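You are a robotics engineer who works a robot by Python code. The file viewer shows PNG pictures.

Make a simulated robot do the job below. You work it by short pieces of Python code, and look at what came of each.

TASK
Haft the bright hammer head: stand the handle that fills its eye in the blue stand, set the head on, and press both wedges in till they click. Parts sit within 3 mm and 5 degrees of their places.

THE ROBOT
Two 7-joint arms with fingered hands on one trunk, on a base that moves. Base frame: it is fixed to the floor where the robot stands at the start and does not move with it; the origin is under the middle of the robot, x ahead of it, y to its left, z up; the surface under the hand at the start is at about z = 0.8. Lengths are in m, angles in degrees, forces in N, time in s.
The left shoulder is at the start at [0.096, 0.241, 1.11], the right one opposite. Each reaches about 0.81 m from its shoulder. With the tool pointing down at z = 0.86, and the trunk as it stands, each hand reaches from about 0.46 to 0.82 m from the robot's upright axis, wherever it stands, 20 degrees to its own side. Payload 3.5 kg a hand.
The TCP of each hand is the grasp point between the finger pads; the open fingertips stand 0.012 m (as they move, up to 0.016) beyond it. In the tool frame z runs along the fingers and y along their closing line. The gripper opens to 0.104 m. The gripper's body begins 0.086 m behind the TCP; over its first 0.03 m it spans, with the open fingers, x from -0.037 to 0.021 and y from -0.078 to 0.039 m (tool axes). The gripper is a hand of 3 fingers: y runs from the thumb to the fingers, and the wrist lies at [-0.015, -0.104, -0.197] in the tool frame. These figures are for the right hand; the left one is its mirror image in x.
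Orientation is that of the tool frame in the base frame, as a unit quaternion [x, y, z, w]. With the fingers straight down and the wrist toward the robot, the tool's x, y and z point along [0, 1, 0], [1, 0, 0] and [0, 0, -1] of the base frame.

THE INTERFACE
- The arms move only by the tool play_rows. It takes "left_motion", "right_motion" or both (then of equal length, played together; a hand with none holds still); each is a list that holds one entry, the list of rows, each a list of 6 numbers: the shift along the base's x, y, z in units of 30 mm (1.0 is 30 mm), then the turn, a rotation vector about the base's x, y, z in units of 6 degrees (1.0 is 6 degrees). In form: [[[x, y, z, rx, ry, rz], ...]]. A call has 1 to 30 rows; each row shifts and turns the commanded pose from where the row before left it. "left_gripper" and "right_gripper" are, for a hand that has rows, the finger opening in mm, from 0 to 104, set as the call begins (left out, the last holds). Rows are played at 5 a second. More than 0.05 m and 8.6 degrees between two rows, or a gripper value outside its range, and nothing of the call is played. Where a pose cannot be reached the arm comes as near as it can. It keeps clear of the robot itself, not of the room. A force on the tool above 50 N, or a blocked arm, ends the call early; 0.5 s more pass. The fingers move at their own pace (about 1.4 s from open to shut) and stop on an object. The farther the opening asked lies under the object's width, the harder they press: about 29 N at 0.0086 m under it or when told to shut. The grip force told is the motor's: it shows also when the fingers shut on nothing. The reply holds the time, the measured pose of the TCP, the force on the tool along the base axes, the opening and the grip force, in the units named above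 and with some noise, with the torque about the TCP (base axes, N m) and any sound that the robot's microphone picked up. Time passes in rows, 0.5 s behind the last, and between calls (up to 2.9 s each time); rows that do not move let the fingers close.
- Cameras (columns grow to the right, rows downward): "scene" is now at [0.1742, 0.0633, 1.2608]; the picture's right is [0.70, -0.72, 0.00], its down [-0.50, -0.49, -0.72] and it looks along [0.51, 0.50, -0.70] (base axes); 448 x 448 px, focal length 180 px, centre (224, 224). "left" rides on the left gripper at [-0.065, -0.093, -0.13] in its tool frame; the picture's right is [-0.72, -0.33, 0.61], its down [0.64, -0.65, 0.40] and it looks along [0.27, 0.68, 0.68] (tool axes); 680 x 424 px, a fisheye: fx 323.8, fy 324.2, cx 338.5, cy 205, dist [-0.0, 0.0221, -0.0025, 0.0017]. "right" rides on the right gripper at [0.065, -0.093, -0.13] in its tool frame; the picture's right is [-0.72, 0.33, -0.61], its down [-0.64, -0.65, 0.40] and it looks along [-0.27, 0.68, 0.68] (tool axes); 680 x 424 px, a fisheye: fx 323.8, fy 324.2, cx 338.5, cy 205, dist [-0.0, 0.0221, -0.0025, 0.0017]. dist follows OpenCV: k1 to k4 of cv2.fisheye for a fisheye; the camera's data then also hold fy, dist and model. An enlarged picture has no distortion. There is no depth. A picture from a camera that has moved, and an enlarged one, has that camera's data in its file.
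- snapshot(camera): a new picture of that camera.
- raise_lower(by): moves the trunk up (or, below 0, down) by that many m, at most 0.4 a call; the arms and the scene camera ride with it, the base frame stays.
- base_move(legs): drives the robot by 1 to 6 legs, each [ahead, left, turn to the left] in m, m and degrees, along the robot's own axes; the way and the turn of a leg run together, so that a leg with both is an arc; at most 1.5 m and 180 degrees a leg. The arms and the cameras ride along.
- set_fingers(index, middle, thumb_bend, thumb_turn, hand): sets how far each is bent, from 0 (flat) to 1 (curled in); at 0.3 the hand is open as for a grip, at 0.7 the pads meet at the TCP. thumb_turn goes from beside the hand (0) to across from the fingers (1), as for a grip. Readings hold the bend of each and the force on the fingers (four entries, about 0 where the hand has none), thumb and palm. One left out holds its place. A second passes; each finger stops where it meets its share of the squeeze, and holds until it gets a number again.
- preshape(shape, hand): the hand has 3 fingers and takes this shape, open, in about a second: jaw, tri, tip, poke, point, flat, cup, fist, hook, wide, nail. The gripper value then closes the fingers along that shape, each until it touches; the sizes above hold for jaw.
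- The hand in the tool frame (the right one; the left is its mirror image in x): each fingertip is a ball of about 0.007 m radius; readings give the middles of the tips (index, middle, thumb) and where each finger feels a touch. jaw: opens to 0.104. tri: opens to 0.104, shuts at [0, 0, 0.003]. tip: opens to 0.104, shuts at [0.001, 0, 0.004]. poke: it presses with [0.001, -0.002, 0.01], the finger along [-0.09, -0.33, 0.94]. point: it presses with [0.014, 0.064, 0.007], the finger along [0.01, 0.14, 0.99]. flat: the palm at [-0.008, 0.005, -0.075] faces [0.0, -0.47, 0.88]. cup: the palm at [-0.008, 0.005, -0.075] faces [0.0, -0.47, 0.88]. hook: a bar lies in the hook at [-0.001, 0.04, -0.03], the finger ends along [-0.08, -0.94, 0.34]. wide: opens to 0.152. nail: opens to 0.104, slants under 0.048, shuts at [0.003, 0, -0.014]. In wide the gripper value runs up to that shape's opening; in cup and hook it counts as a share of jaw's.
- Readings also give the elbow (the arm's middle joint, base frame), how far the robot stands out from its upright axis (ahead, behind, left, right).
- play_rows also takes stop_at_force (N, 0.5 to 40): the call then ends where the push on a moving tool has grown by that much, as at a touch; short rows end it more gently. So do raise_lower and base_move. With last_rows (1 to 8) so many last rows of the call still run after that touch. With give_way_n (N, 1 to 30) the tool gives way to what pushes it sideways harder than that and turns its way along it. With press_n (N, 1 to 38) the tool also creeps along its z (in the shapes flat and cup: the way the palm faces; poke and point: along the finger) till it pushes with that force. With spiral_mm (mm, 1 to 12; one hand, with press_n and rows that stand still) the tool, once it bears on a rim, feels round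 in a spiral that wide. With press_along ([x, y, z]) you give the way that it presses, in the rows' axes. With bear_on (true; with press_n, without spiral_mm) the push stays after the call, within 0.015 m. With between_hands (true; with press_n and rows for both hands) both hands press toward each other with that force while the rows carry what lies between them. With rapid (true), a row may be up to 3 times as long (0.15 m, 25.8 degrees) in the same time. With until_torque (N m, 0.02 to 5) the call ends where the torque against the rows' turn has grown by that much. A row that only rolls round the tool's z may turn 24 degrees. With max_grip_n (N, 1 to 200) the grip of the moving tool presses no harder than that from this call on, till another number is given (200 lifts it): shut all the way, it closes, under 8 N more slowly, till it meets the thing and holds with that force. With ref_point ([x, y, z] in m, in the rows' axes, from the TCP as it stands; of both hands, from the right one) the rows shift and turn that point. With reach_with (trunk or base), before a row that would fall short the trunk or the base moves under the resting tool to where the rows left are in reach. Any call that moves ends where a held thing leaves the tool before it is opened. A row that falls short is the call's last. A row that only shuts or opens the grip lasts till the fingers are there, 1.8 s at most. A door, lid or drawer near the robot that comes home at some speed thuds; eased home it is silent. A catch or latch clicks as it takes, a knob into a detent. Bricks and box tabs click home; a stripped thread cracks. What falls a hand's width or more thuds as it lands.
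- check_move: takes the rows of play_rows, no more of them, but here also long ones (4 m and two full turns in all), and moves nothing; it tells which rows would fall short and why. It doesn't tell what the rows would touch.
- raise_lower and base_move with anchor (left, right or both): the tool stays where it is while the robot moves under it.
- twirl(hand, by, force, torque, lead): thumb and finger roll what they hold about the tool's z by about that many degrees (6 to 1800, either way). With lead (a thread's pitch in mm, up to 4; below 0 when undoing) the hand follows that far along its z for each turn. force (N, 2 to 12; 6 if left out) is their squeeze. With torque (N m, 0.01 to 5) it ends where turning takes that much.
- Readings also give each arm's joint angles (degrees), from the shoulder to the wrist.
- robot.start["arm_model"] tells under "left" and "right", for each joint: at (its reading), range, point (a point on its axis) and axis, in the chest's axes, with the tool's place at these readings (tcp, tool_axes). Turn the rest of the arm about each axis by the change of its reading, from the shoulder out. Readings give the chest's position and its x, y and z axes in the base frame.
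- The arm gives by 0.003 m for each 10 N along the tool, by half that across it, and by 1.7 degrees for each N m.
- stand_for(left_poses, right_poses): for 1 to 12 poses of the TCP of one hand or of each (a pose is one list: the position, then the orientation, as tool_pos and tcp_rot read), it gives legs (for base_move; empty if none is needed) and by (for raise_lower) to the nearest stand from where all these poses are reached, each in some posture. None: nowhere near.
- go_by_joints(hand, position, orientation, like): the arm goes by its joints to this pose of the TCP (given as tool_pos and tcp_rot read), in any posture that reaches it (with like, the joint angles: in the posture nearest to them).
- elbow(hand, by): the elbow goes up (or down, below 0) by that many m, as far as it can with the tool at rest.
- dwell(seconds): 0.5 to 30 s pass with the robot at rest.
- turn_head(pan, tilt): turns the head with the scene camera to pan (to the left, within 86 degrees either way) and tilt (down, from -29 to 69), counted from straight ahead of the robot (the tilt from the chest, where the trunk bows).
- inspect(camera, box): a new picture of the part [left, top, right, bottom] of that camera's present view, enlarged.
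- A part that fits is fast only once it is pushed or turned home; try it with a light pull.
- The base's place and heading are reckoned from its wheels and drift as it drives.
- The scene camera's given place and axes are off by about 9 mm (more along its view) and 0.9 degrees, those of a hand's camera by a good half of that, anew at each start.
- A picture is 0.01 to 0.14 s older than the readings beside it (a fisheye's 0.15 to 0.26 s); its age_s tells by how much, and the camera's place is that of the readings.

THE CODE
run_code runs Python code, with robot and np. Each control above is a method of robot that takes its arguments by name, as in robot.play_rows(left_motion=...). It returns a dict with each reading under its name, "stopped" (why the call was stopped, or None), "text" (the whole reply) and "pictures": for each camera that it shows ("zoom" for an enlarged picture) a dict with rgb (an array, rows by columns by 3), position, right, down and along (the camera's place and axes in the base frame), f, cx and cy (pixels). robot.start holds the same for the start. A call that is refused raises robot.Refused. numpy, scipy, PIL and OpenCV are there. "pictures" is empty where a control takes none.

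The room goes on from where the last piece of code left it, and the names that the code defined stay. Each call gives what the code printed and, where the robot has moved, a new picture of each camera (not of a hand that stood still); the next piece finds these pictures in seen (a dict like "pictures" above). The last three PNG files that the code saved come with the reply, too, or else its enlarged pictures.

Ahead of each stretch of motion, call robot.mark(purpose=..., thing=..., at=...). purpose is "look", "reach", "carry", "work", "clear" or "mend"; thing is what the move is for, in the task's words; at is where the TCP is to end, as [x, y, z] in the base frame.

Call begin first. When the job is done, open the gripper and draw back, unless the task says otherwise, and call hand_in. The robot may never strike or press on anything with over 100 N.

Request:
begin()

```text
The code runs in /workdir/runs/start0.
time_s: 0.0
left_tool_pos: [0.3223, 0.4666, 1.1582]
left_tcp_rot: [0.707, 0.707, 0.001, -0.001]
left_contact_force: [0.5, 0.3, 0.0]
left_ft_torque: [0.01, -0.05, 0.01]
left_finger_gap: 0.1038
left_grasp_force: 0.0
left_shape: jaw
left_bend: [0.3, 0.3, 0.3, 0.97]
left_finger forces: [0.0, 0.1, 0.1, 0.0, 0.0, 0.0]
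left_fingertips: [[-0.0063, 0.058, 0.0033], [0.0109, 0.0585, 0.0031], [-0.0001, -0.0586, 0.0019]]
left_joint angles: [-13.5, 84.9, 89.4, 113.8, 99.1, -115.2, 20.7]
left_elbow: [0.0956, 0.5444, 1.1077]
right_tool_pos: [0.4631, 0.0422, 1.1818]
right_tcp_rot: [0.707, 0.707, 0.0, -0.001]
right_contact_force: [0.5, -0.3, 0.4]
right_ft_torque: [-0.01, -0.04, -0.04]
right_finger_gap: 0.1036
right_grasp_force: 0.1
right_shape: jaw
right_bend: [0.3, 0.3, 0.3, 0.97]
right_finger forces: [0.0, 0.1, 0.0, 0.1, 0.0, 0.0]
right_fingertips: [[0.0058, 0.058, 0.0034], [-0.0112, 0.0587, 0.0034], [0.0003, -0.0597, 0.0012]]
right_joint angles: [126.6, 0.8, -63.1, 86.5, 74.3, -115.2, 79.2]
right_elbow: [0.3661, -0.2176, 1.2476]
trunk travel left (down, up): [-0.208, 0.546]
robot x, y, heading: [-0.001, -0.0009, -0.3]
stands out: [0.539, 0.24, 0.602, 0.304]
chest position: [0.0762, -0.0009, 1.1151]
chest axes: [[0.9771, 0.0, -0.2128], [0.0, 1.0, 0.0], [0.2128, 0.0, 0.9771]]
head pan, tilt: [44.0, 44.3]
at 0 s; pictures: scene, right, left
```

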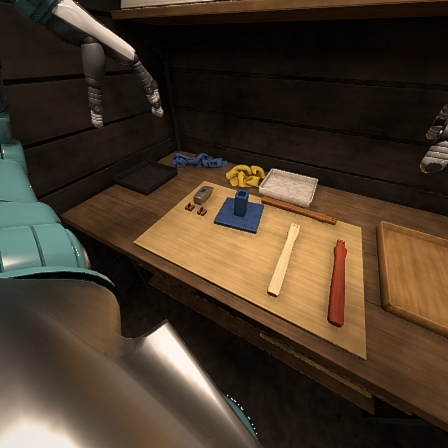

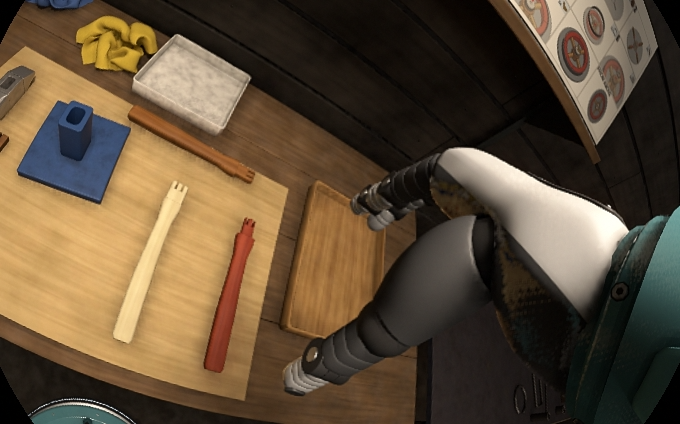

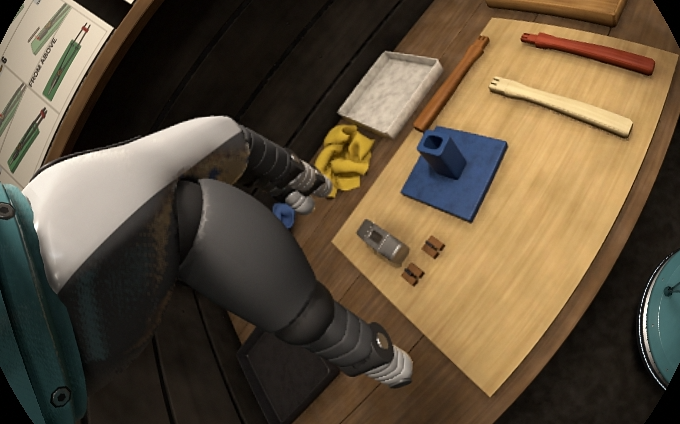

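```python
from PIL import Image
import cv2, json
st=robot.start
print(st.keys())
for c,p in st['pictures'].items():
    print(c,{k:(v if k!='rgb' else v.shape) for k,v in p.items()})
print(st['arm_model'])
Z={}
def zoom(cam,box,name):
    r=robot.inspect(camera=cam,box=box)
    p=r['pictures']['zoom']
    Z[name]=p
    Image.fromarray(p['rgb']).save(name+'.png')
    print(name,{k:(v if k!='rgb' else v.shape) for k,v in p.items()})
    return p
zoom('left',[340,200,460,300],'l_head')
zoom('left',[390,110,520,230],'l_stand')
zoom('scene',[170,170,270,240],'s_head')
```

```text
dict_keys(['stopped', 'text', 'time_s', 'left_tool_pos', 'left_tcp_rot', 'left_contact_force', 'left_ft_torque', 'left_finger_gap', 'left_grasp_force', 'left_shape', 'left_bend', 'left_finger forces', 'left_fingertips', 'left_joint angles', 'left_elbow', 'right_tool_pos', 'right_tcp_rot', 'right_contact_force', 'right_ft_torque', 'right_finger_gap', 'right_grasp_force', 'right_shape', 'right_bend', 'right_finger forces', 'right_fingertips', 'right_joint angles', 'right_elbow', 'trunk travel left (down, up)', 'robot x, y, heading', 'stands out', 'chest position', 'chest axes', 'head pan, tilt', 'pictures', 'arm_model'])
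scene {'position': array([0.1742, 0.0633, 1.2608]), 'right': array([ 0.6951, -0.7189,  0.    ]), 'down': array([-0.5016, -0.4851, -0.7163]), 'along': array([ 0.5149,  0.4979, -0.6978]), 'f': 180.2, 'cx': 224.0, 'cy': 224.0, 'age_s': 0.034, 'rgb': (448, 448, 3)}
right {'position': array([0.3693, 0.1042, 1.3125]), 'right': array([ 0.3261, -0.7188,  0.6139]), 'down': array([-0.6533, -0.6407, -0.4034]), 'along': array([ 0.6833, -0.2695, -0.6785]), 'f': 323.8, 'cx': 338.5, 'cy': 205.0, 'fy': 324.2, 'dist': array([-0.    ,  0.0221, -0.0025,  0.0017]), 'model': 'fisheye', 'age_s': 0.2, 'rgb': (424, 680, 3)}
left {'position': array([0.2292, 0.4018, 1.2902]), 'right': array([-0.3256, -0.7198, -0.6131]), 'down': array([-0.6536,  0.6399, -0.4041]), 'along': array([ 0.6831,  0.2691, -0.6788]), 'f': 323.8, 'cx': 338.5, 'cy': 205.0, 'fy': 324.2, 'dist': array([-0.    ,  0.0221, -0.0025,  0.0017]), 'model': 'fisheye', 'age_s': 0.243, 'rgb': (424, 680, 3)}
{'left': {'at': [-13.47, 84.9, 89.41, 113.75, 99.05, -115.17, 20.68], 'range': [[-66.0, 170.0], [-23.0, 147.0], [-147.0, 147.0], [2.0, 144.0], [-164.0, 164.0], [-115.0, 115.0], [-172.0, 172.0]], 'point': [[0.02, 0.1735, 0.0], [0.02, 0.2405, 0.0], [0.0181, 0.3306, -0.0078], [0.0207, 0.5435, 0.0017], [0.0435, 0.5422, 0.0925], [0.087, 0.4817, 0.2665], [0.1287, 0.4817, 0.2306]], 'axis': [[0.0, -1.0, 0.0], [0.9725, 0.0, -0.233], [0.0207, -0.996, 0.0864], [0.97, -0.0009, -0.243], [-0.2299, 0.3198, -0.9192], [-0.2302, -0.9355, -0.2679], [-0.7581, -0.0003, 0.6522]], 'slides': [False, False, False, False, False, False, False], 'tcp': [0.231, 0.4666, 0.096], 'tool_axes': [[-0.0001, 1.0, 0.0003], [0.9771, 0.0001, 0.2129], [0.2129, 0.0003, -0.9771]]}, 'right': {'at': [126.64, 0.79, -63.09, 86.53, 74.3, -115.17, 79.19], 'range': [[-66.0, 170.0], [-23.0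, 147.0], [-147.0, 147.0], [2.0, 144.0], [-164.0, 164.0], [-115.0, 115.0], [-172.0, 172.0]], 'point': [[0.02, -0.1735, 0.0], [0.02, -0.2405, 0.0], [0.0926, -0.2418, 0.054], [0.2545, -0.2191, 0.1906], [0.2591, -0.1418, 0.2433], [0.2192, 0.0265, 0.3201], [0.2608, 0.0265, 0.2842]], 'axis': [[0.0, -1.0, 0.0], [0.5968, 0.0, -0.8024], [0.8023, -0.0139, 0.5968], [-0.5372, -0.4526, 0.7117], [-0.2112, 0.8891, 0.406], [0.6408, -0.1877, 0.7444], [0.7579, -0.0003, -0.6524]], 'slides': [False, False, False, False, False, False, False], 'tcp': [0.3632, 0.0415, 0.1496], 'tool_axes': [[0.0003, 1.0, -0.0001], [0.9771, -0.0003, 0.2126], [0.2126, -0.0002, -0.9771]]}}
l_head {'position': array([0.2292, 0.4018, 1.2902]), 'right': array([-0.3256, -0.7198, -0.6131]), 'down': array([-0.6536,  0.6399, -0.4041]), 'along': array([ 0.6831,  0.2691, -0.6788]), 'f': 1694.9, 'cx': -7.7, 'cy': 85.1, 'age_s': 0.243, 'rgb': (680, 680, 3)}
l_stand {'position': array([0.2292, 0.4018, 1.2902]), 'right': array([-0.3256, -0.7198, -0.6131]), 'down': array([-0.6536,  0.6399, -0.4041]), 'along': array([ 0.6831,  0.2691, -0.6788]), 'f': 1400.2, 'cx': -225.3, 'cy': 516.3, 'age_s': 0.243, 'rgb': (680, 680, 3)}
s_head {'position': array([0.1742, 0.0633, 1.2608]), 'right': array([ 0.6951, -0.7189,  0.    ]), 'down': array([-0.5016, -0.4851, -0.7163]), 'along': array([ 0.5149,  0.4979, -0.6978]), 'f': 807.4, 'cx': 241.9, 'cy': 309.1, 'age_s': 0.034, 'rgb': (448, 448, 3)}
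at 0 s; pictures: l_head.png, l_stand.png, s_head.png
```

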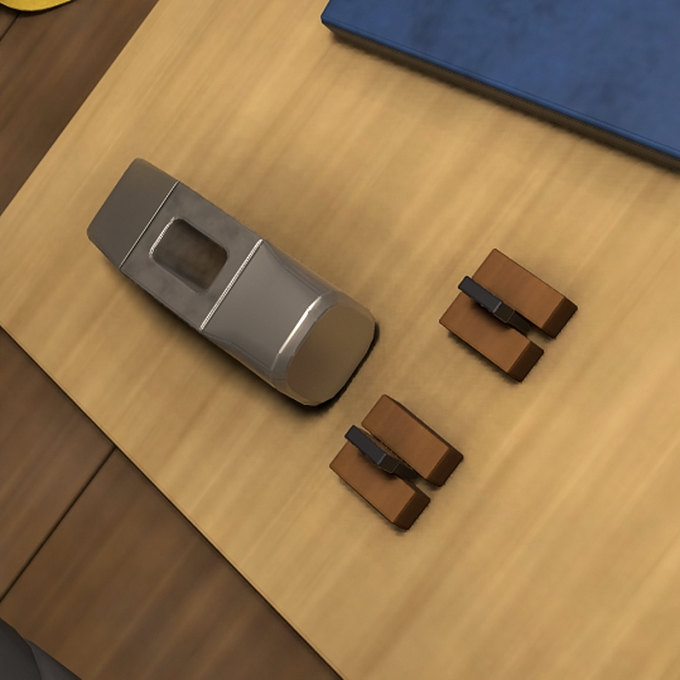

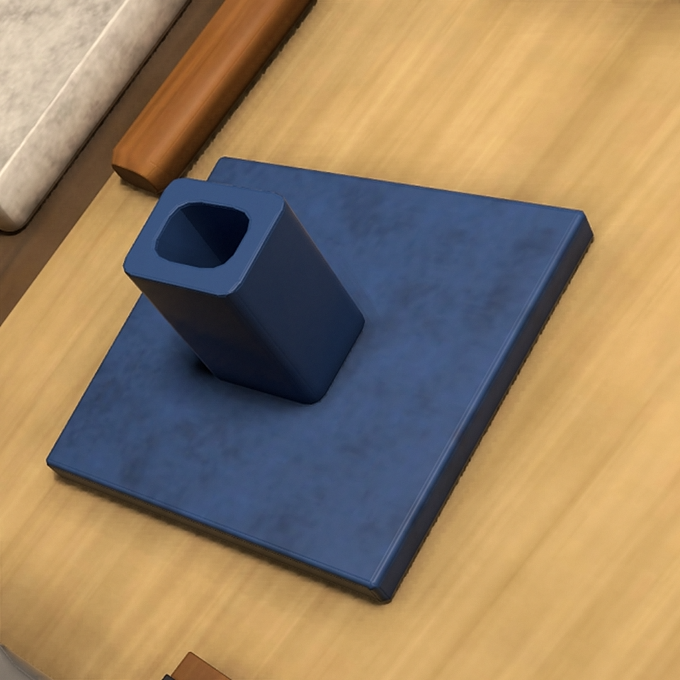

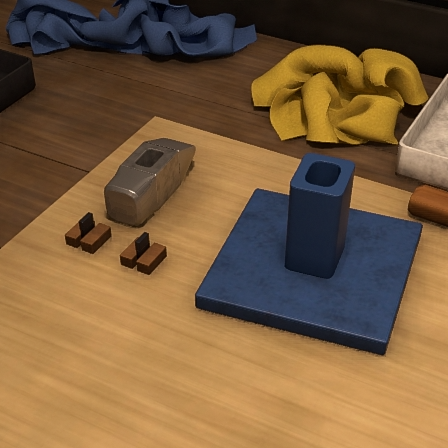

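```python
zoom('right',[150,160,210,220],'r_cream')
zoom('right',[215,200,275,260],'r_red')
zoom('right',[205,140,265,200],'r_brown')
```

```text
r_cream {'position': array([0.3693, 0.1042, 1.3125]), 'right': array([ 0.3261, -0.7188,  0.6139]), 'down': array([-0.6533, -0.6407, -0.4034]), 'along': array([ 0.6833, -0.2695, -0.6785]), 'f': 2536.7, 'cx': 1709.5, 'cy': 473.6, 'age_s': 0.2, 'rgb': (680, 680, 3)}
r_red {'position': array([0.3693, 0.1042, 1.3125]), 'right': array([ 0.3261, -0.7188,  0.6139]), 'down': array([-0.6533, -0.6407, -0.4034]), 'along': array([ 0.6833, -0.2695, -0.6785]), 'f': 2536.7, 'cx': 1105.4, 'cy': 131.9, 'age_s': 0.2, 'rgb': (680, 680, 3)}
r_brown {'position': array([0.3693, 0.1042, 1.3125]), 'right': array([ 0.3261, -0.7188,  0.6139]), 'down': array([-0.6533, -0.6407, -0.4034]), 'along': array([ 0.6833, -0.2695, -0.6785]), 'f': 2536.7, 'cx': 1195.0, 'cy': 632.8, 'age_s': 0.2, 'rgb': (680, 680, 3)}
at 0 s; pictures: r_cream.png, r_red.png, r_brown.png
```

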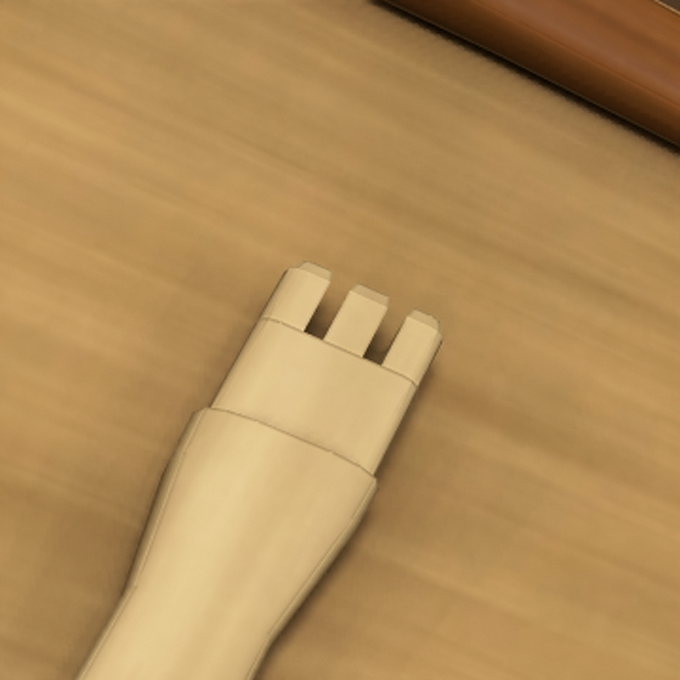

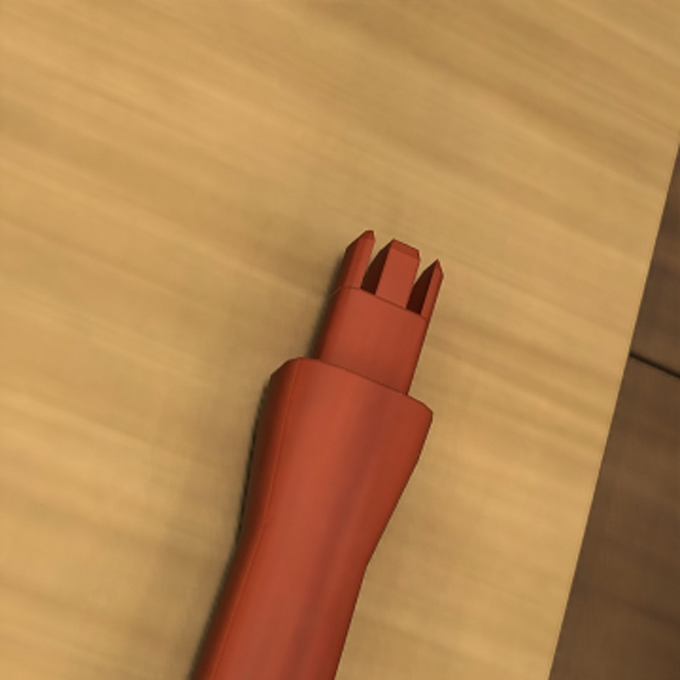

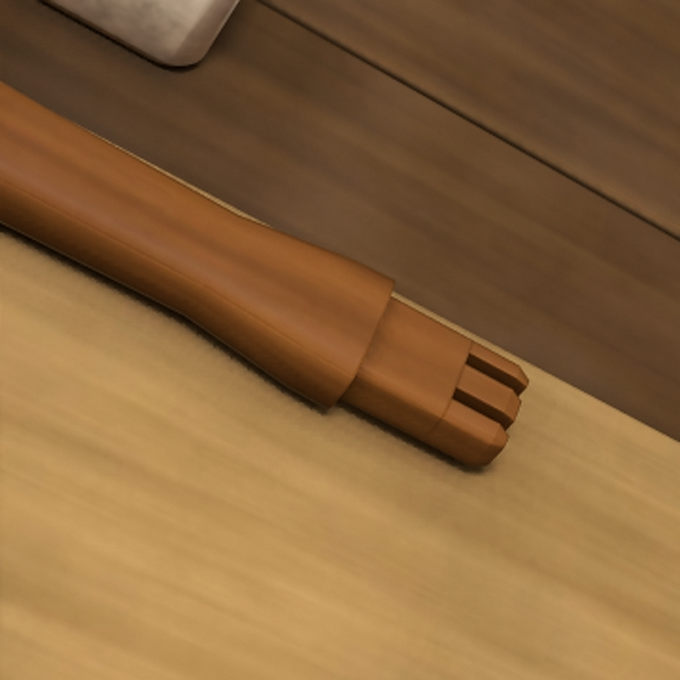

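```python
zoom('left',[460,15,560,115],'l_ends')
zoom('scene',[250,180,370,330],'s_handles')
zoom('right',[0,50,140,210],'r_stand')
```

```text
l_ends {'position': array([0.2292, 0.4018, 1.2902]), 'right': array([-0.3256, -0.7198, -0.6131]), 'down': array([-0.6536,  0.6399, -0.4041]), 'along': array([ 0.6831,  0.2691, -0.6788]), 'f': 1281.2, 'cx': -518.7, 'cy': 1045.1, 'age_s': 0.243, 'rgb': (680, 680, 3)}
s_handles {'position': array([0.1742, 0.0633, 1.2608]), 'right': array([ 0.6951, -0.7189,  0.    ]), 'down': array([-0.5016, -0.4851, -0.7163]), 'along': array([ 0.5149,  0.4979, -0.6978]), 'f': 538.3, 'cx': -32.9, 'cy': 131.4, 'age_s': 0.034, 'rgb': (448, 448, 3)}
r_stand {'position': array([0.3693, 0.1042, 1.3125]), 'right': array([ 0.3261, -0.7188,  0.6139]), 'down': array([-0.6533, -0.6407, -0.4034]), 'along': array([ 0.6833, -0.2695, -0.6785]), 'f': 594.8, 'cx': 1096.5, 'cy': 583.5, 'age_s': 0.2, 'rgb': (680, 680, 3)}
at 0 s; pictures: l_ends.png, s_handles.png, r_stand.png
```

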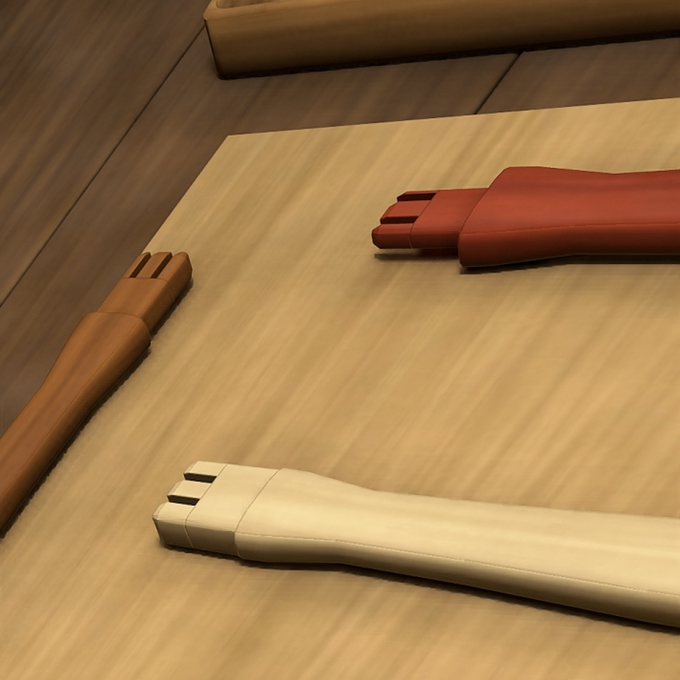

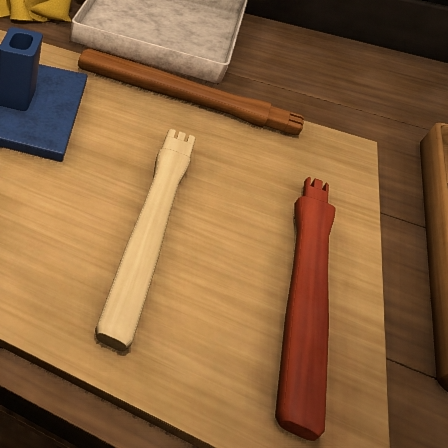

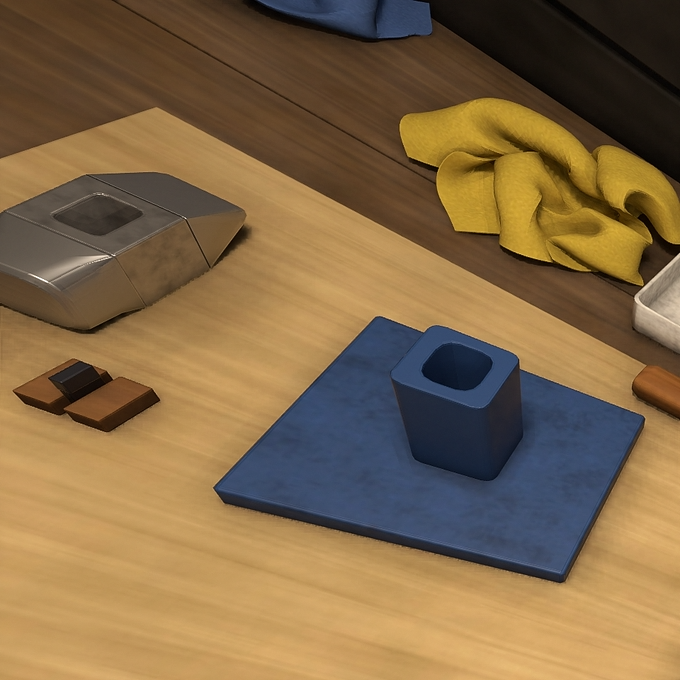

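```python
from scipy.spatial.transform import Rotation as Rot
from scipy.optimize import least_squares
np.set_printoptions(precision=4,suppress=True,linewidth=160)
def ray(p,u,v):
    if p.get('model')=='fisheye':
        K=np.array([[p['f'],0,p['cx']],[0,p['fy'],p['cy']],[0,0,1.]])
        xy=cv2.fisheye.undistortPoints(np.array([[[u,v]]],float),K,np.array(p['dist'],float))[0,0]
        x,y=xy
    else:
        x=(u-p['cx'])/p['f'];y=(v-p['cy'])/p['f']
    d=x*np.array(p['right'])+y*np.array(p['down'])+np.array(p['along'])
    return np.array(p['position'],float),d/np.linalg.norm(d)
def proj(p,X):
    d=np.array(X,float)-p['position']
    c=np.array([d@p['right'],d@p['down'],d@p['along']])
    if p.get('model')=='fisheye':
        r=np.hypot(c[0],c[1]);th=np.arctan2(r,c[2]);k=p['dist']
        td=th*(1+k[0]*th**2+k[1]*th**4+k[2]*th**6+k[3]*th**8)
        return np.array([p['cx']+p['f']*td*c[0]/r,p['cy']+p['fy']*td*c[1]/r])
    return np.array([p['cx']+p['f']*c[0]/c[2],p['cy']+p['f']*c[1]/c[2]])
def onz(p,u,v,z):
    o,d=ray(p,u,v);return o+d*(z-o[2])/d[2]
def tri(obs):
    A=np.zeros((3,3));b=np.zeros(3);rs=[]
    for p,u,v in obs:
        o,d=ray(p,u,v);M=np.eye(3)-np.outer(d,d);A+=M;b+=M@o;rs.append((o,M))
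    X=np.linalg.solve(A,b)
    return X,[round(1000*np.linalg.norm(M@(X-o)),1) for o,M in rs]
for n,pts in {'l_stand':[(47,462),(218,158),(584,211),(381,589)],'r_stand':[(215,488),(377,317),(644,416),(564,575)],'s_head':[(195,294),(257,189),(422,225),(387,342)]}.items():
    print(n,[onz(Z[n],u,v,0.812) for u,v in pts])
print(tri([(Z['l_stand'],381,589),(Z['r_stand'],215,488),(Z['s_head'],195,294)]))
print(tri([(Z['l_stand'],47,462),(Z['r_stand'],377,317),(Z['s_head'],257,189)]))
print(tri([(Z['l_stand'],218,158),(Z['r_stand'],644,416),(Z['s_head'],422,225)]))
print(tri([(Z['l_stand'],584,211),(Z['r_stand'],564,575),(Z['s_head'],387,342)]))
print('hole',tri([(Z['l_stand'],202,235),(Z['r_stand'],457,366),(Z['s_head'],323,173)]))
print('eye',tri([(Z['l_head'],189,255),(Z['r_stand'],96,214),(Z['s_head'],150,158)]))
zoom('scene',[180,180,220,220],'s_head2')
zoom('scene',[225,180,265,220],'s_stand2')
zoom('left',[350,212,400,262],'l_eye')
```

```text
l_stand [array([0.6235, 0.4656, 0.812 ]), array([0.6936, 0.3257, 0.812 ]), array([0.5517, 0.2569, 0.812 ]), array([0.481 , 0.3972, 0.812 ])]
r_stand [array([0.4695, 0.3994, 0.812 ]), array([0.604 , 0.4621, 0.812 ]), array([0.6696, 0.3262, 0.812 ]), array([0.5334, 0.2611, 0.812 ])]
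s_head [array([0.4915, 0.4231, 0.812 ]), array([0.6315, 0.4858, 0.812 ]), array([0.6943, 0.3428, 0.812 ]), array([0.5566, 0.2787, 0.812 ])]
(array([0.4673, 0.3941, 0.8382]), [np.float64(3.3), np.float64(9.0), np.float64(6.7)])
(array([0.6011, 0.4578, 0.8346]), [np.float64(5.4), np.float64(10.7), np.float64(5.9)])
(array([0.6652, 0.3255, 0.8337]), [np.float64(6.7), np.float64(10.0), np.float64(3.5)])
(array([0.5304, 0.2613, 0.8383]), [np.float64(4.9), np.float64(9.3), np.float64(4.7)])
hole (array([0.5667, 0.3601, 0.916 ]), [np.float64(4.9), np.float64(9.9), np.float64(5.6)])
eye (array([0.5439, 0.5333, 0.8584]), [np.float64(4.8), np.float64(10.5), np.float64(6.7)])
s_head2 {'position': array([0.1742, 0.0633, 1.2608]), 'right': array([ 0.6951, -0.7189,  0.    ]), 'down': array([-0.5016, -0.4851, -0.7163]), 'along': array([ 0.5149,  0.4979, -0.6978]), 'f': 2018.5, 'cx': 492.8, 'cy': 492.8, 'age_s': 0.034, 'rgb': (448, 448, 3)}
s_stand2 {'position': array([0.1742, 0.0633, 1.2608]), 'right': array([ 0.6951, -0.7189,  0.    ]), 'down': array([-0.5016, -0.4851, -0.7163]), 'along': array([ 0.5149,  0.4979, -0.6978]), 'f': 2018.5, 'cx': -11.2, 'cy': 492.8, 'age_s': 0.034, 'rgb': (448, 448, 3)}
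l_eye {'position': array([0.2292, 0.4018, 1.2902]), 'right': array([-0.3256, -0.7198, -0.6131]), 'down': array([-0.6536,  0.6399, -0.4041]), 'along': array([ 0.6831,  0.2691, -0.6788]), 'f': 2536.7, 'cx': 48.0, 'cy': 84.9, 'age_s': 0.243, 'rgb': (680, 680, 3)}
at 0 s; pictures: s_head2.png, s_stand2.png, l_eye.png
```

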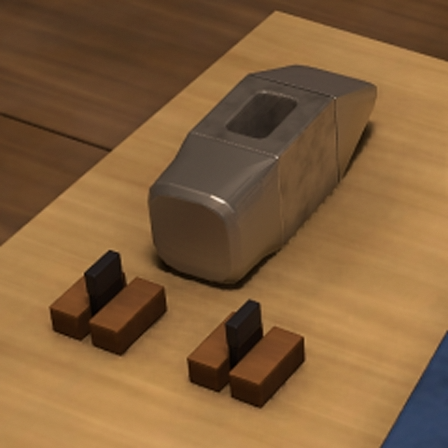

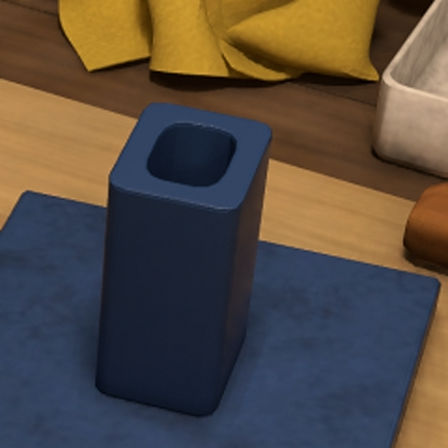

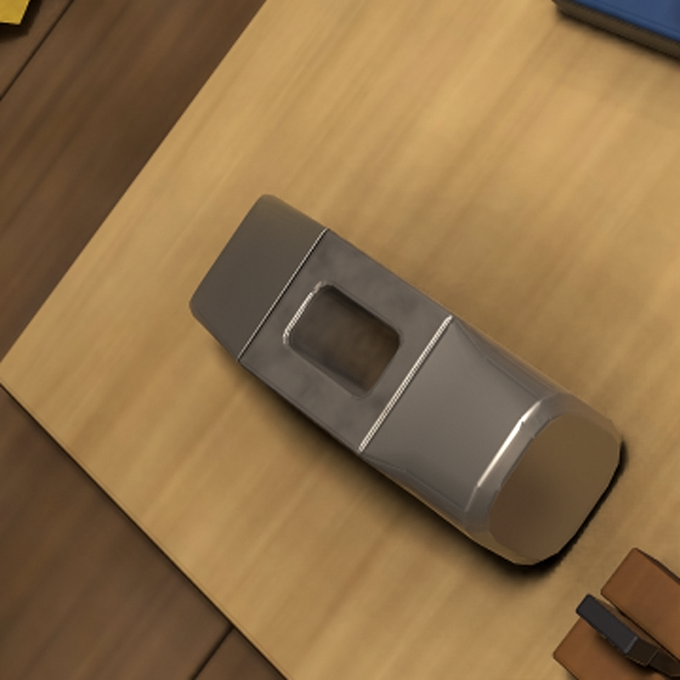

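```python
def zc(cam,u,v,s,name):
    W,H=(448,448) if cam=='scene' else (680,424)
    l=int(min(max(u-s/2,0),W-s));t=int(min(max(v-s/2,0),H-s))
    r=robot.inspect(camera=cam,box=[l,t,l+s,t+s]);p=r['pictures']['zoom'];Z[name]=p
    return p
def mosaic(names,fn,cols=3,size=None,grid=True):
    ims=[]
    for n in names:
        im=Z[n]['rgb'].copy()
        ims.append(im)
    h=max(i.shape[0] for i in ims);w=max(i.shape[1] for i in ims)
    rows=(len(ims)+cols-1)//cols
    M=np.zeros((rows*h,cols*w,3),np.uint8)
    for k,i in enumerate(ims):
        M[(k//cols)*h:(k//cols)*h+i.shape[0],(k%cols)*w:(k%cols)*w+i.shape[1]]=i
    Image.fromarray(M).save(fn)
# top-down rectified picture
def rect(p,c,half,z,res=0.0002,ang=0):
    n=int(2*half/res)
    a=np.radians(ang);ex=np.array([np.cos(a),np.sin(a),0]);ey=np.array([-np.sin(a),np.cos(a),0])
    s=(np.arange(n)-n/2)*res
    U,V=np.meshgrid(s,s)
    X=np.array([c[0],c[1],z])+(-V)[...,None]*ex+(-U)[...,None]*ey
    uv=projv(p,X.reshape(-1,3)).reshape(n,n,2).astype(np.float32)
    return cv2.remap(p['rgb'],uv[...,0],uv[...,1],cv2.INTER_CUBIC)
def projv(p,X):
    d=np.array(X,float)-p['position']
    c=np.stack([d@p['right'],d@p['down'],d@p['along']],-1)
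    if p.get('model')=='fisheye':
        r=np.hypot(c[:,0],c[:,1]);th=np.arctan2(r,c[:,2]);k=p['dist']
        td=th*(1+k[0]*th**2+k[1]*th**4+k[2]*th**6+k[3]*th**8)
        return np.stack([p['cx']+p['f']*td*c[:,0]/r,p['cy']+p['fy']*td*c[:,1]/r],-1)
    return np.stack([p['cx']+p['f']*c[:,0]/c[:,2],p['cy']+p['f']*c[:,1]/c[:,2]],-1)
for nm,(u,v) in {'sA':(135,242),'sB':(205,181),'sC':(362,226),'sD':(366,358)}.items(): zc('scene',u,v,60,nm)
for nm,(u,v) in {'lA':(490,396),'lB':(332,242),'lC':(493,25),'lD':(660,55)}.items(): zc('left',u,v,80,nm)
for nm,(u,v) in {'rB':(26,46),'rC':(288,188),'rD':(245,400),'rF':(295,378)}.items(): zc('right',u,v,80,nm)
mosaic(['sA','sB','sC','sD'],'m1.png',2)
mosaic(['lA','lB','lC','lD'],'m2.png',2)
mosaic(['rB','rC','rD','rF'],'m3.png',2)
```

```text
at 0 s; pictures: m1.png, m2.png, m3.png
```

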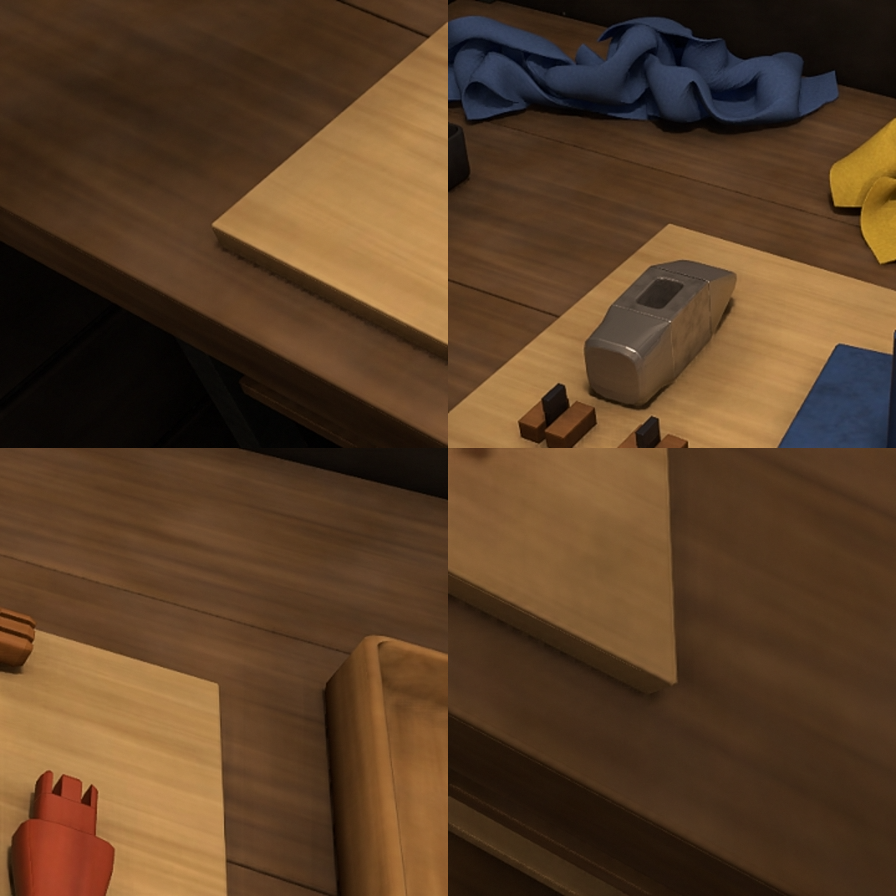

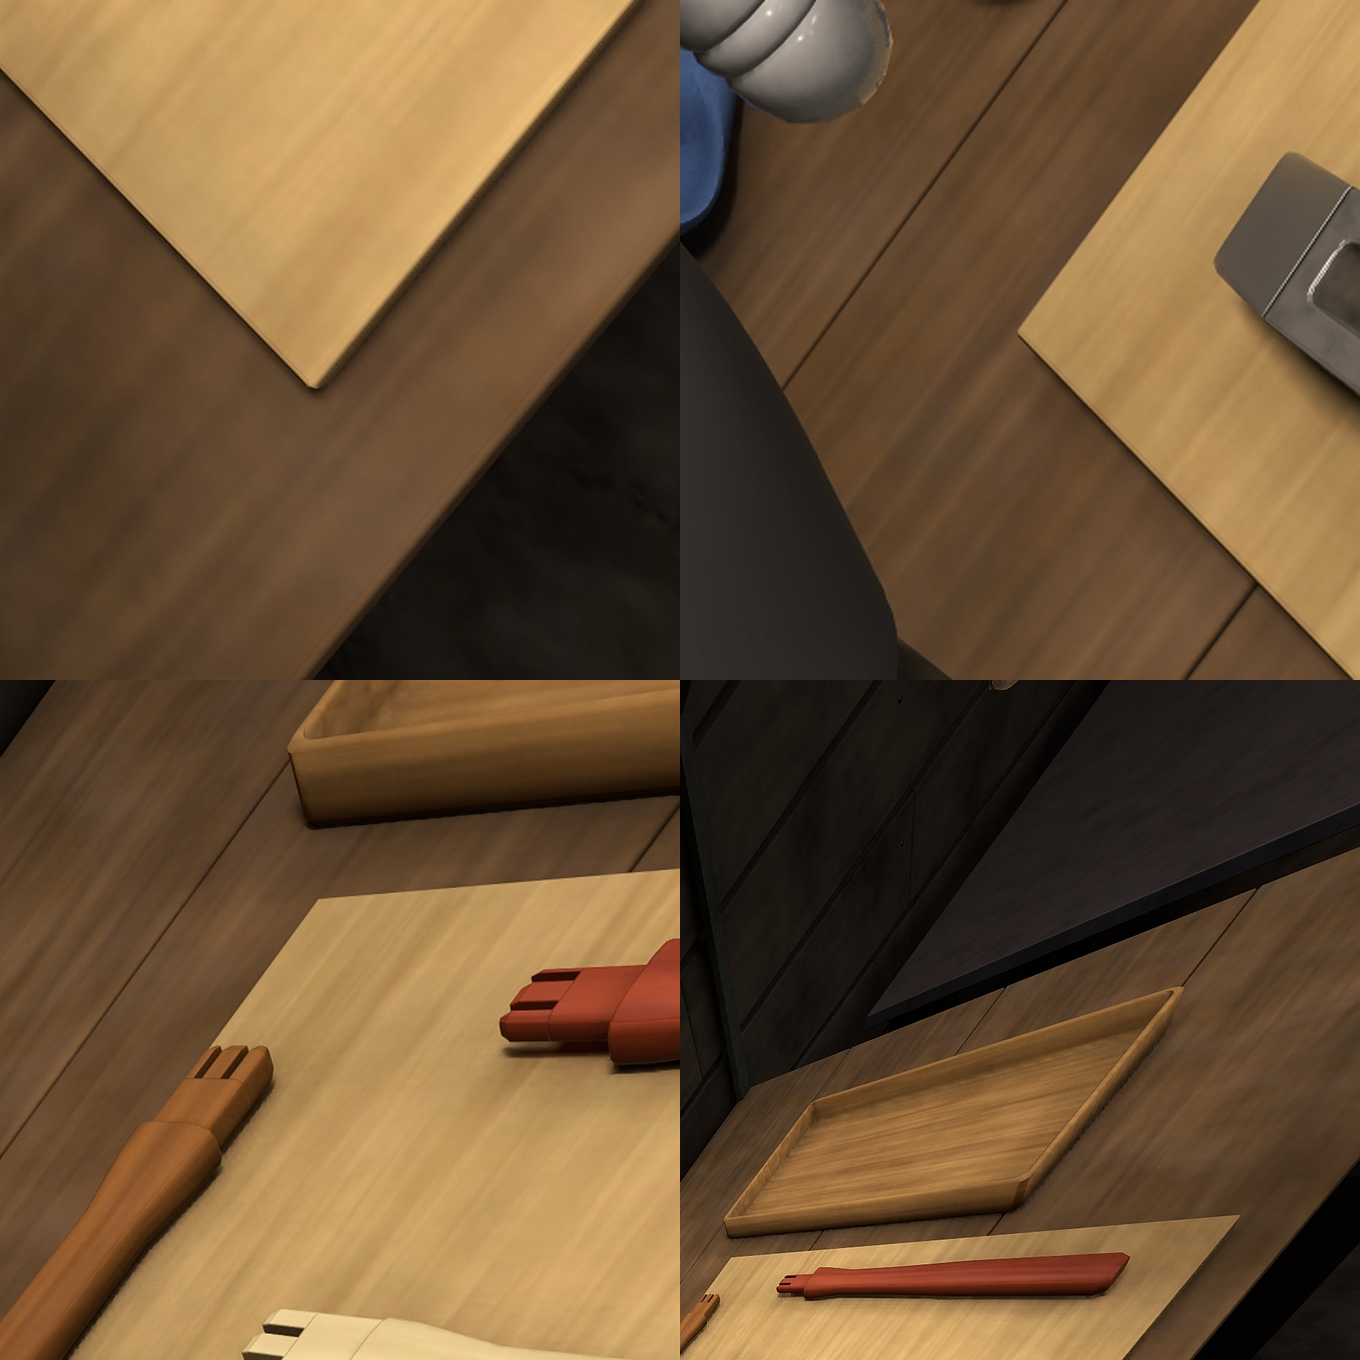

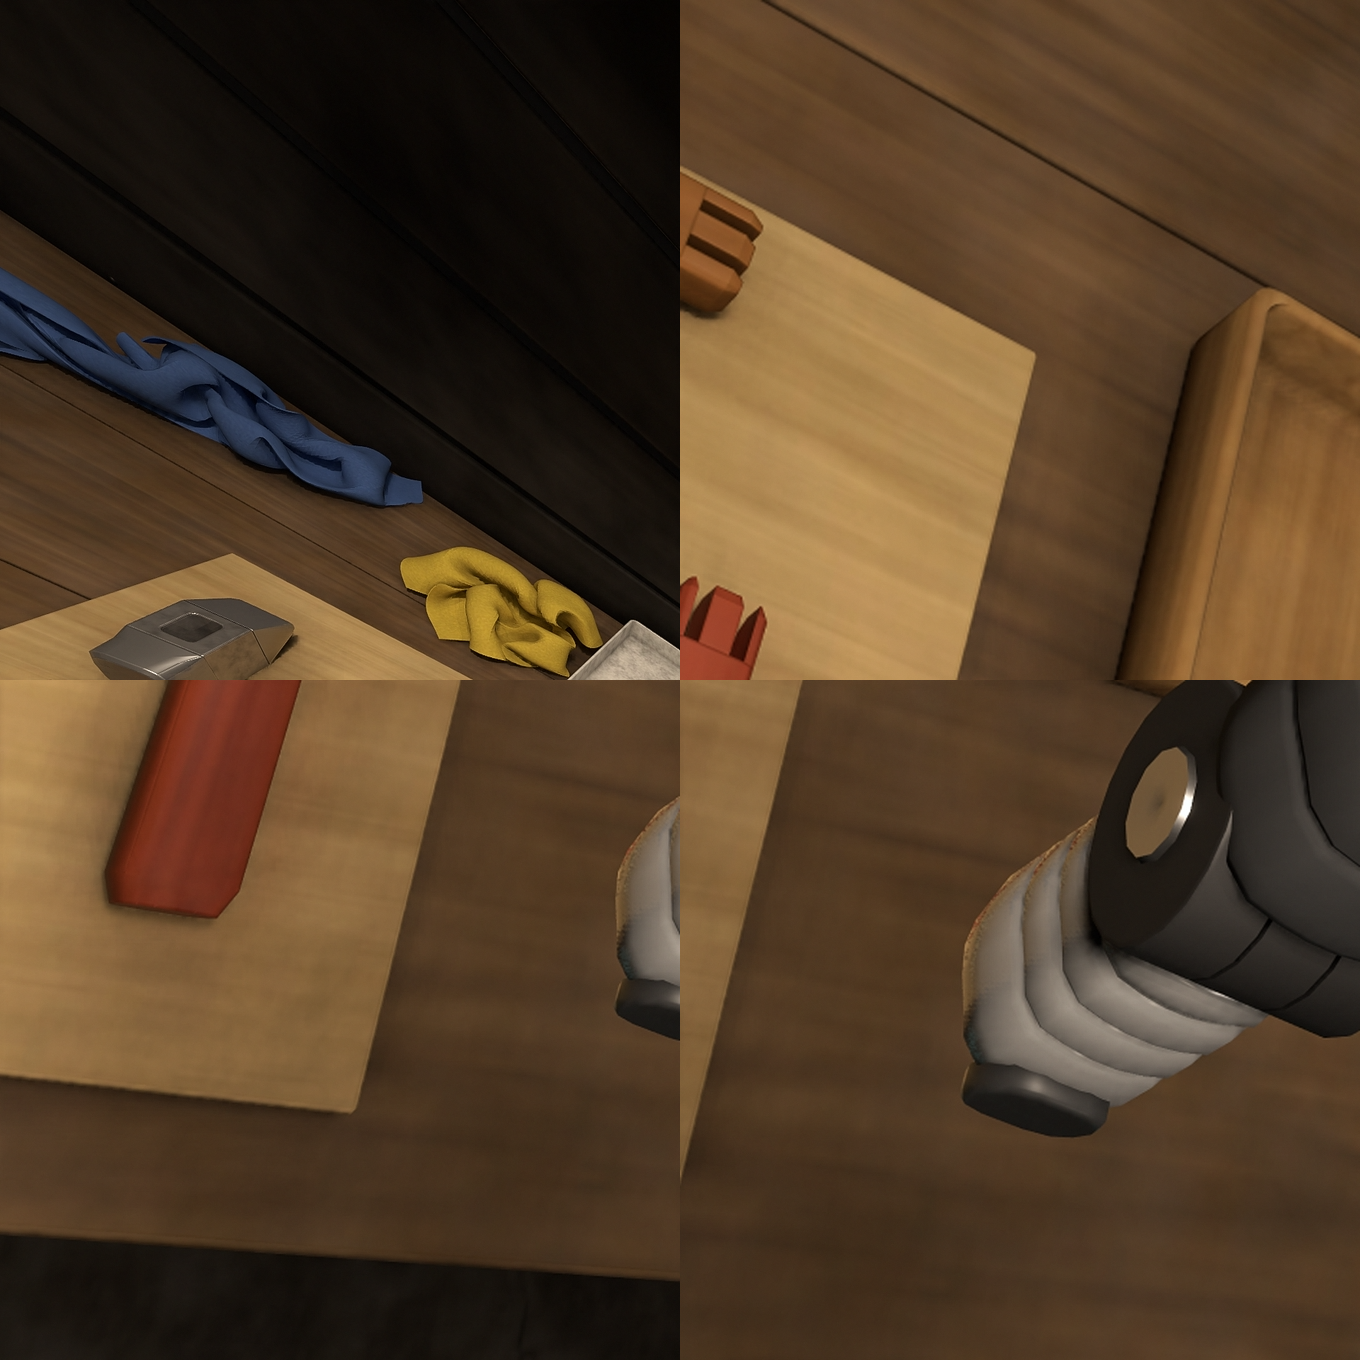

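```python
def camof(name): return {'s':'scene','l':'left','r':'right'}[name[0]]
COR={c:np.zeros(6) for c in ['scene','left','right']}
def fix(p,cor):
    R=np.stack([p['right'],p['down'],p['along']],1)
    U,_,Vt=np.linalg.svd(R);R=U@Vt
    R2=R@Rot.from_rotvec(cor[3:]).as_matrix()
    q=dict(p);q['position']=np.array(p['position'])+R@cor[:3];q['right'],q['down'],q['along']=R2[:,0],R2[:,1],R2[:,2]
    return q
def P(name): return fix(Z[name],COR[camof(name)])
OBS={
'A':[('sA',213,227),('lA',314,385)],
'B':[('sB',221,224),('lB',338,331),('rB',233,554)],
'C':[('sC',218,236),('lC',318,219),('rC',355,353)],
'D':[('sD',229,234),('lD',559,536),('rD',354,429)],
'S1':[('l_stand',381,589),('r_stand',215,488),('s_head',195,294)],
'S2':[('l_stand',47,462),('r_stand',377,317),('s_head',257,189)],
'S3':[('l_stand',218,158),('r_stand',644,416),('s_head',422,225)],
'S4':[('l_stand',584,211),('r_stand',564,575),('s_head',387,342)],
'hole':[('l_stand',202,235),('r_stand',457,366),('s_stand2',192,155)],
'eye':[('l_eye',343,340),('r_stand',97,214),('s_head2',261,114)],
}
SAMEZ=[['A','B','C','D'],['S1','S2','S3','S4']]
def BA(OBS,SAMEZ,extra=None,verbose=True):
    names=list(OBS);cams=['scene','left','right']
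    X0=np.array([tri([(P(n),u,v) for n,u,v in OBS[k]])[0] for k in names])
    x0=np.concatenate([COR[c] for c in cams]+[X0.ravel()])
    sig={'scene':np.array([.005,.005,.008,*np.radians([.55]*3)]),'left':np.array([.003,.003,.004,*np.radians([.3]*3)]),'right':np.array([.003,.003,.004,*np.radians([.3]*3)])}
    def f(x,show=False):
        cor={c:x[6*i:6*i+6] for i,c in enumerate(cams)};X=dict(zip(names,x[18:].reshape(-1,3)))
        r=[];cache={}
        for k in names:
            e=[]
            for n,u,v in OBS[k]:
                if n not in cache: cache[n]=fix(Z[n],cor[camof(n)])
                o,d=ray(cache[n],u,v);w=X[k]-o;ev=w-d*(w@d)
                r+=list(ev/0.0005);e.append(round(float(1000*np.linalg.norm(ev)),1))
            if show: print(k,X[k],e)
        for g in SAMEZ:
            z=np.array([X[k][2] for k in g]);r+=list((z-z.mean())/0.0003)
        for c in cams: r+=list(cor[c]/sig[c])
        if extra: r+=list(extra(X,cor))
        return np.array(r)
    s=least_squares(f,x0,loss='soft_l1',f_scale=2,x_scale=0.003)
    for i,c in enumerate(cams):
        COR[c]=s.x[6*i:6*i+6]
        if verbose: print(c,COR[c][:3]*1000,np.degrees(COR[c][3:]))
    if verbose: f(s.x,True)
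    return dict(zip(names,s.x[18:].reshape(-1,3)))
X=BA(OBS,SAMEZ)
for a,b in [('A','B'),('B','C'),('C','D'),('D','A'),('S1','S2'),('S2','S3'),('S3','S4'),('S4','S1')]:
    d=X[b]-X[a];print(a,b,np.linalg.norm(d),np.degrees(np.arctan2(d[1],d[0])))
```

```text
scene [-3.4893  9.6868  0.7625] [ 0.1993  0.2352 -0.8071]
left [ 2.7797 -1.6235  3.2015] [-0.3132  0.1986  0.5017]
right [ 0.7066 -4.7828 -6.7997] [0.4138 0.115  0.0971]
A [0.2343 0.5153 0.8165] [0.5, 0.4]
B [0.6337 0.6359 0.8166] [0.2, 0.2, 0.0]
C [0.818  0.0261 0.8166] [0.0, 0.1, 0.1]
D [ 0.4188 -0.0951  0.8166] [0.1, 0.2, 0.1]
S1 [0.4677 0.3979 0.8322] [1.8, 0.8, 1.1]
S2 [0.6007 0.4606 0.832 ] [0.3, 0.4, 0.5]
S3 [0.6649 0.328  0.8318] [0.7, 0.1, 1.2]
S4 [0.5316 0.264  0.832 ] [0.1, 0.7, 0.6]
hole [0.5664 0.3629 0.9127] [0.1, 0.2, 0.2]
eye [0.5428 0.5362 0.856 ] [0.0, 0.1, 0.1]
A B 0.41726879972275416 16.79968221271349
B C 0.6370598174955692 -73.18655762150384
C D 0.41717578696493646 -163.10617355029774
D A 0.6377453245927276 106.82183346325839
S1 S2 0.14710304053633588 25.255526981694008
S2 S3 0.14739764692765908 -64.16530777040435
S3 S4 0.14785972414074194 -154.35636552077537
S4 S1 0.14839342581933382 115.53998699035373
at 0 s; pictures: none, as the robot has not moved
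```

```python
def gridim(im,res,step=0.005,label=''):
    im=im.copy();n=im.shape[0];s=step/res
    ov=im.copy()
    k=int(n/2/s)
    for i in range(-k,k+1):
        q=int(round(n/2+i*s))
        col=(0,255,255) if i==0 else (0,255,0)
        cv2.line(ov,(q,0),(q,n),col,1);cv2.line(ov,(0,q),(n,q),col,1)
    im=cv2.addWeighted(im,0.75,ov,0.25,0)
    cv2.putText(im,label,(5,18),0,0.6,(255,255,255),1)
    return im
def sheet(ims,fn,cols=2):
    h=max(i.shape[0] for i in ims);w=max(i.shape[1] for i in ims)
    rows=(len(ims)+cols-1)//cols
    M=np.zeros((rows*h,cols*w,3),np.uint8)
    for k,i in enumerate(ims):
        M[(k//cols)*h:(k//cols)*h+i.shape[0],(k%cols)*w:(k%cols)*w+i.shape[1]]=i
    Image.fromarray(M).save(fn)
zt=0.8166+0.019
cc=onz(P('r_cream'),335,355,zt);cr=onz(P('r_red'),385,305,zt);cb=onz(P('r_brown'),450,380,zt)
print(cc,cr,cb)
print(tri([(P('r_cream'),305,330),(P('l_ends'),197,501)]),tri([(P('r_brown'),455,388),(P('l_ends'),152,279)]),tri([(P('r_red'),377,294),(P('l_ends'),416,216)]))
res=0.0001
ims=[gridim(rect(P('l_eye'),X['eye'],0.03,X['eye'][2],res,30),res,label='eye'),
gridim(rect(P('r_cream'),cc,0.03,zt,res,20),res,label='cream'),
gridim(rect(P('r_red'),cr,0.03,zt,res,20),res,label='red'),
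gridim(rect(P('r_brown'),cb,0.03,zt,res,-73),res,label='brown')]
sheet(ims,'m1.png')
ims=[gridim(rect(P(n),X['hole'],0.03,X['hole'][2],res,25.5),res,label=n) for n in ['l_stand','s_stand2']]
ims+=[gridim(rect(P(n),X['eye'],0.03,X['eye'][2],res,30),res,label=n) for n in ['s_head2','r_stand']]
sheet(ims,'m2.png')
```

```text
[0.6342 0.1837 0.8356] [0.6729 0.0502 0.8356] [0.7593 0.1139 0.8356]
(array([0.632 , 0.1899, 0.8404]), [np.float64(0.0), np.float64(0.0)]) (array([0.7584, 0.1117, 0.8351]), [np.float64(0.4), np.float64(0.4)]) (array([0.676 , 0.0529, 0.833 ]), [np.float64(0.5), np.float64(0.5)])
at 0 s; pictures: m1.png, m2.png
```

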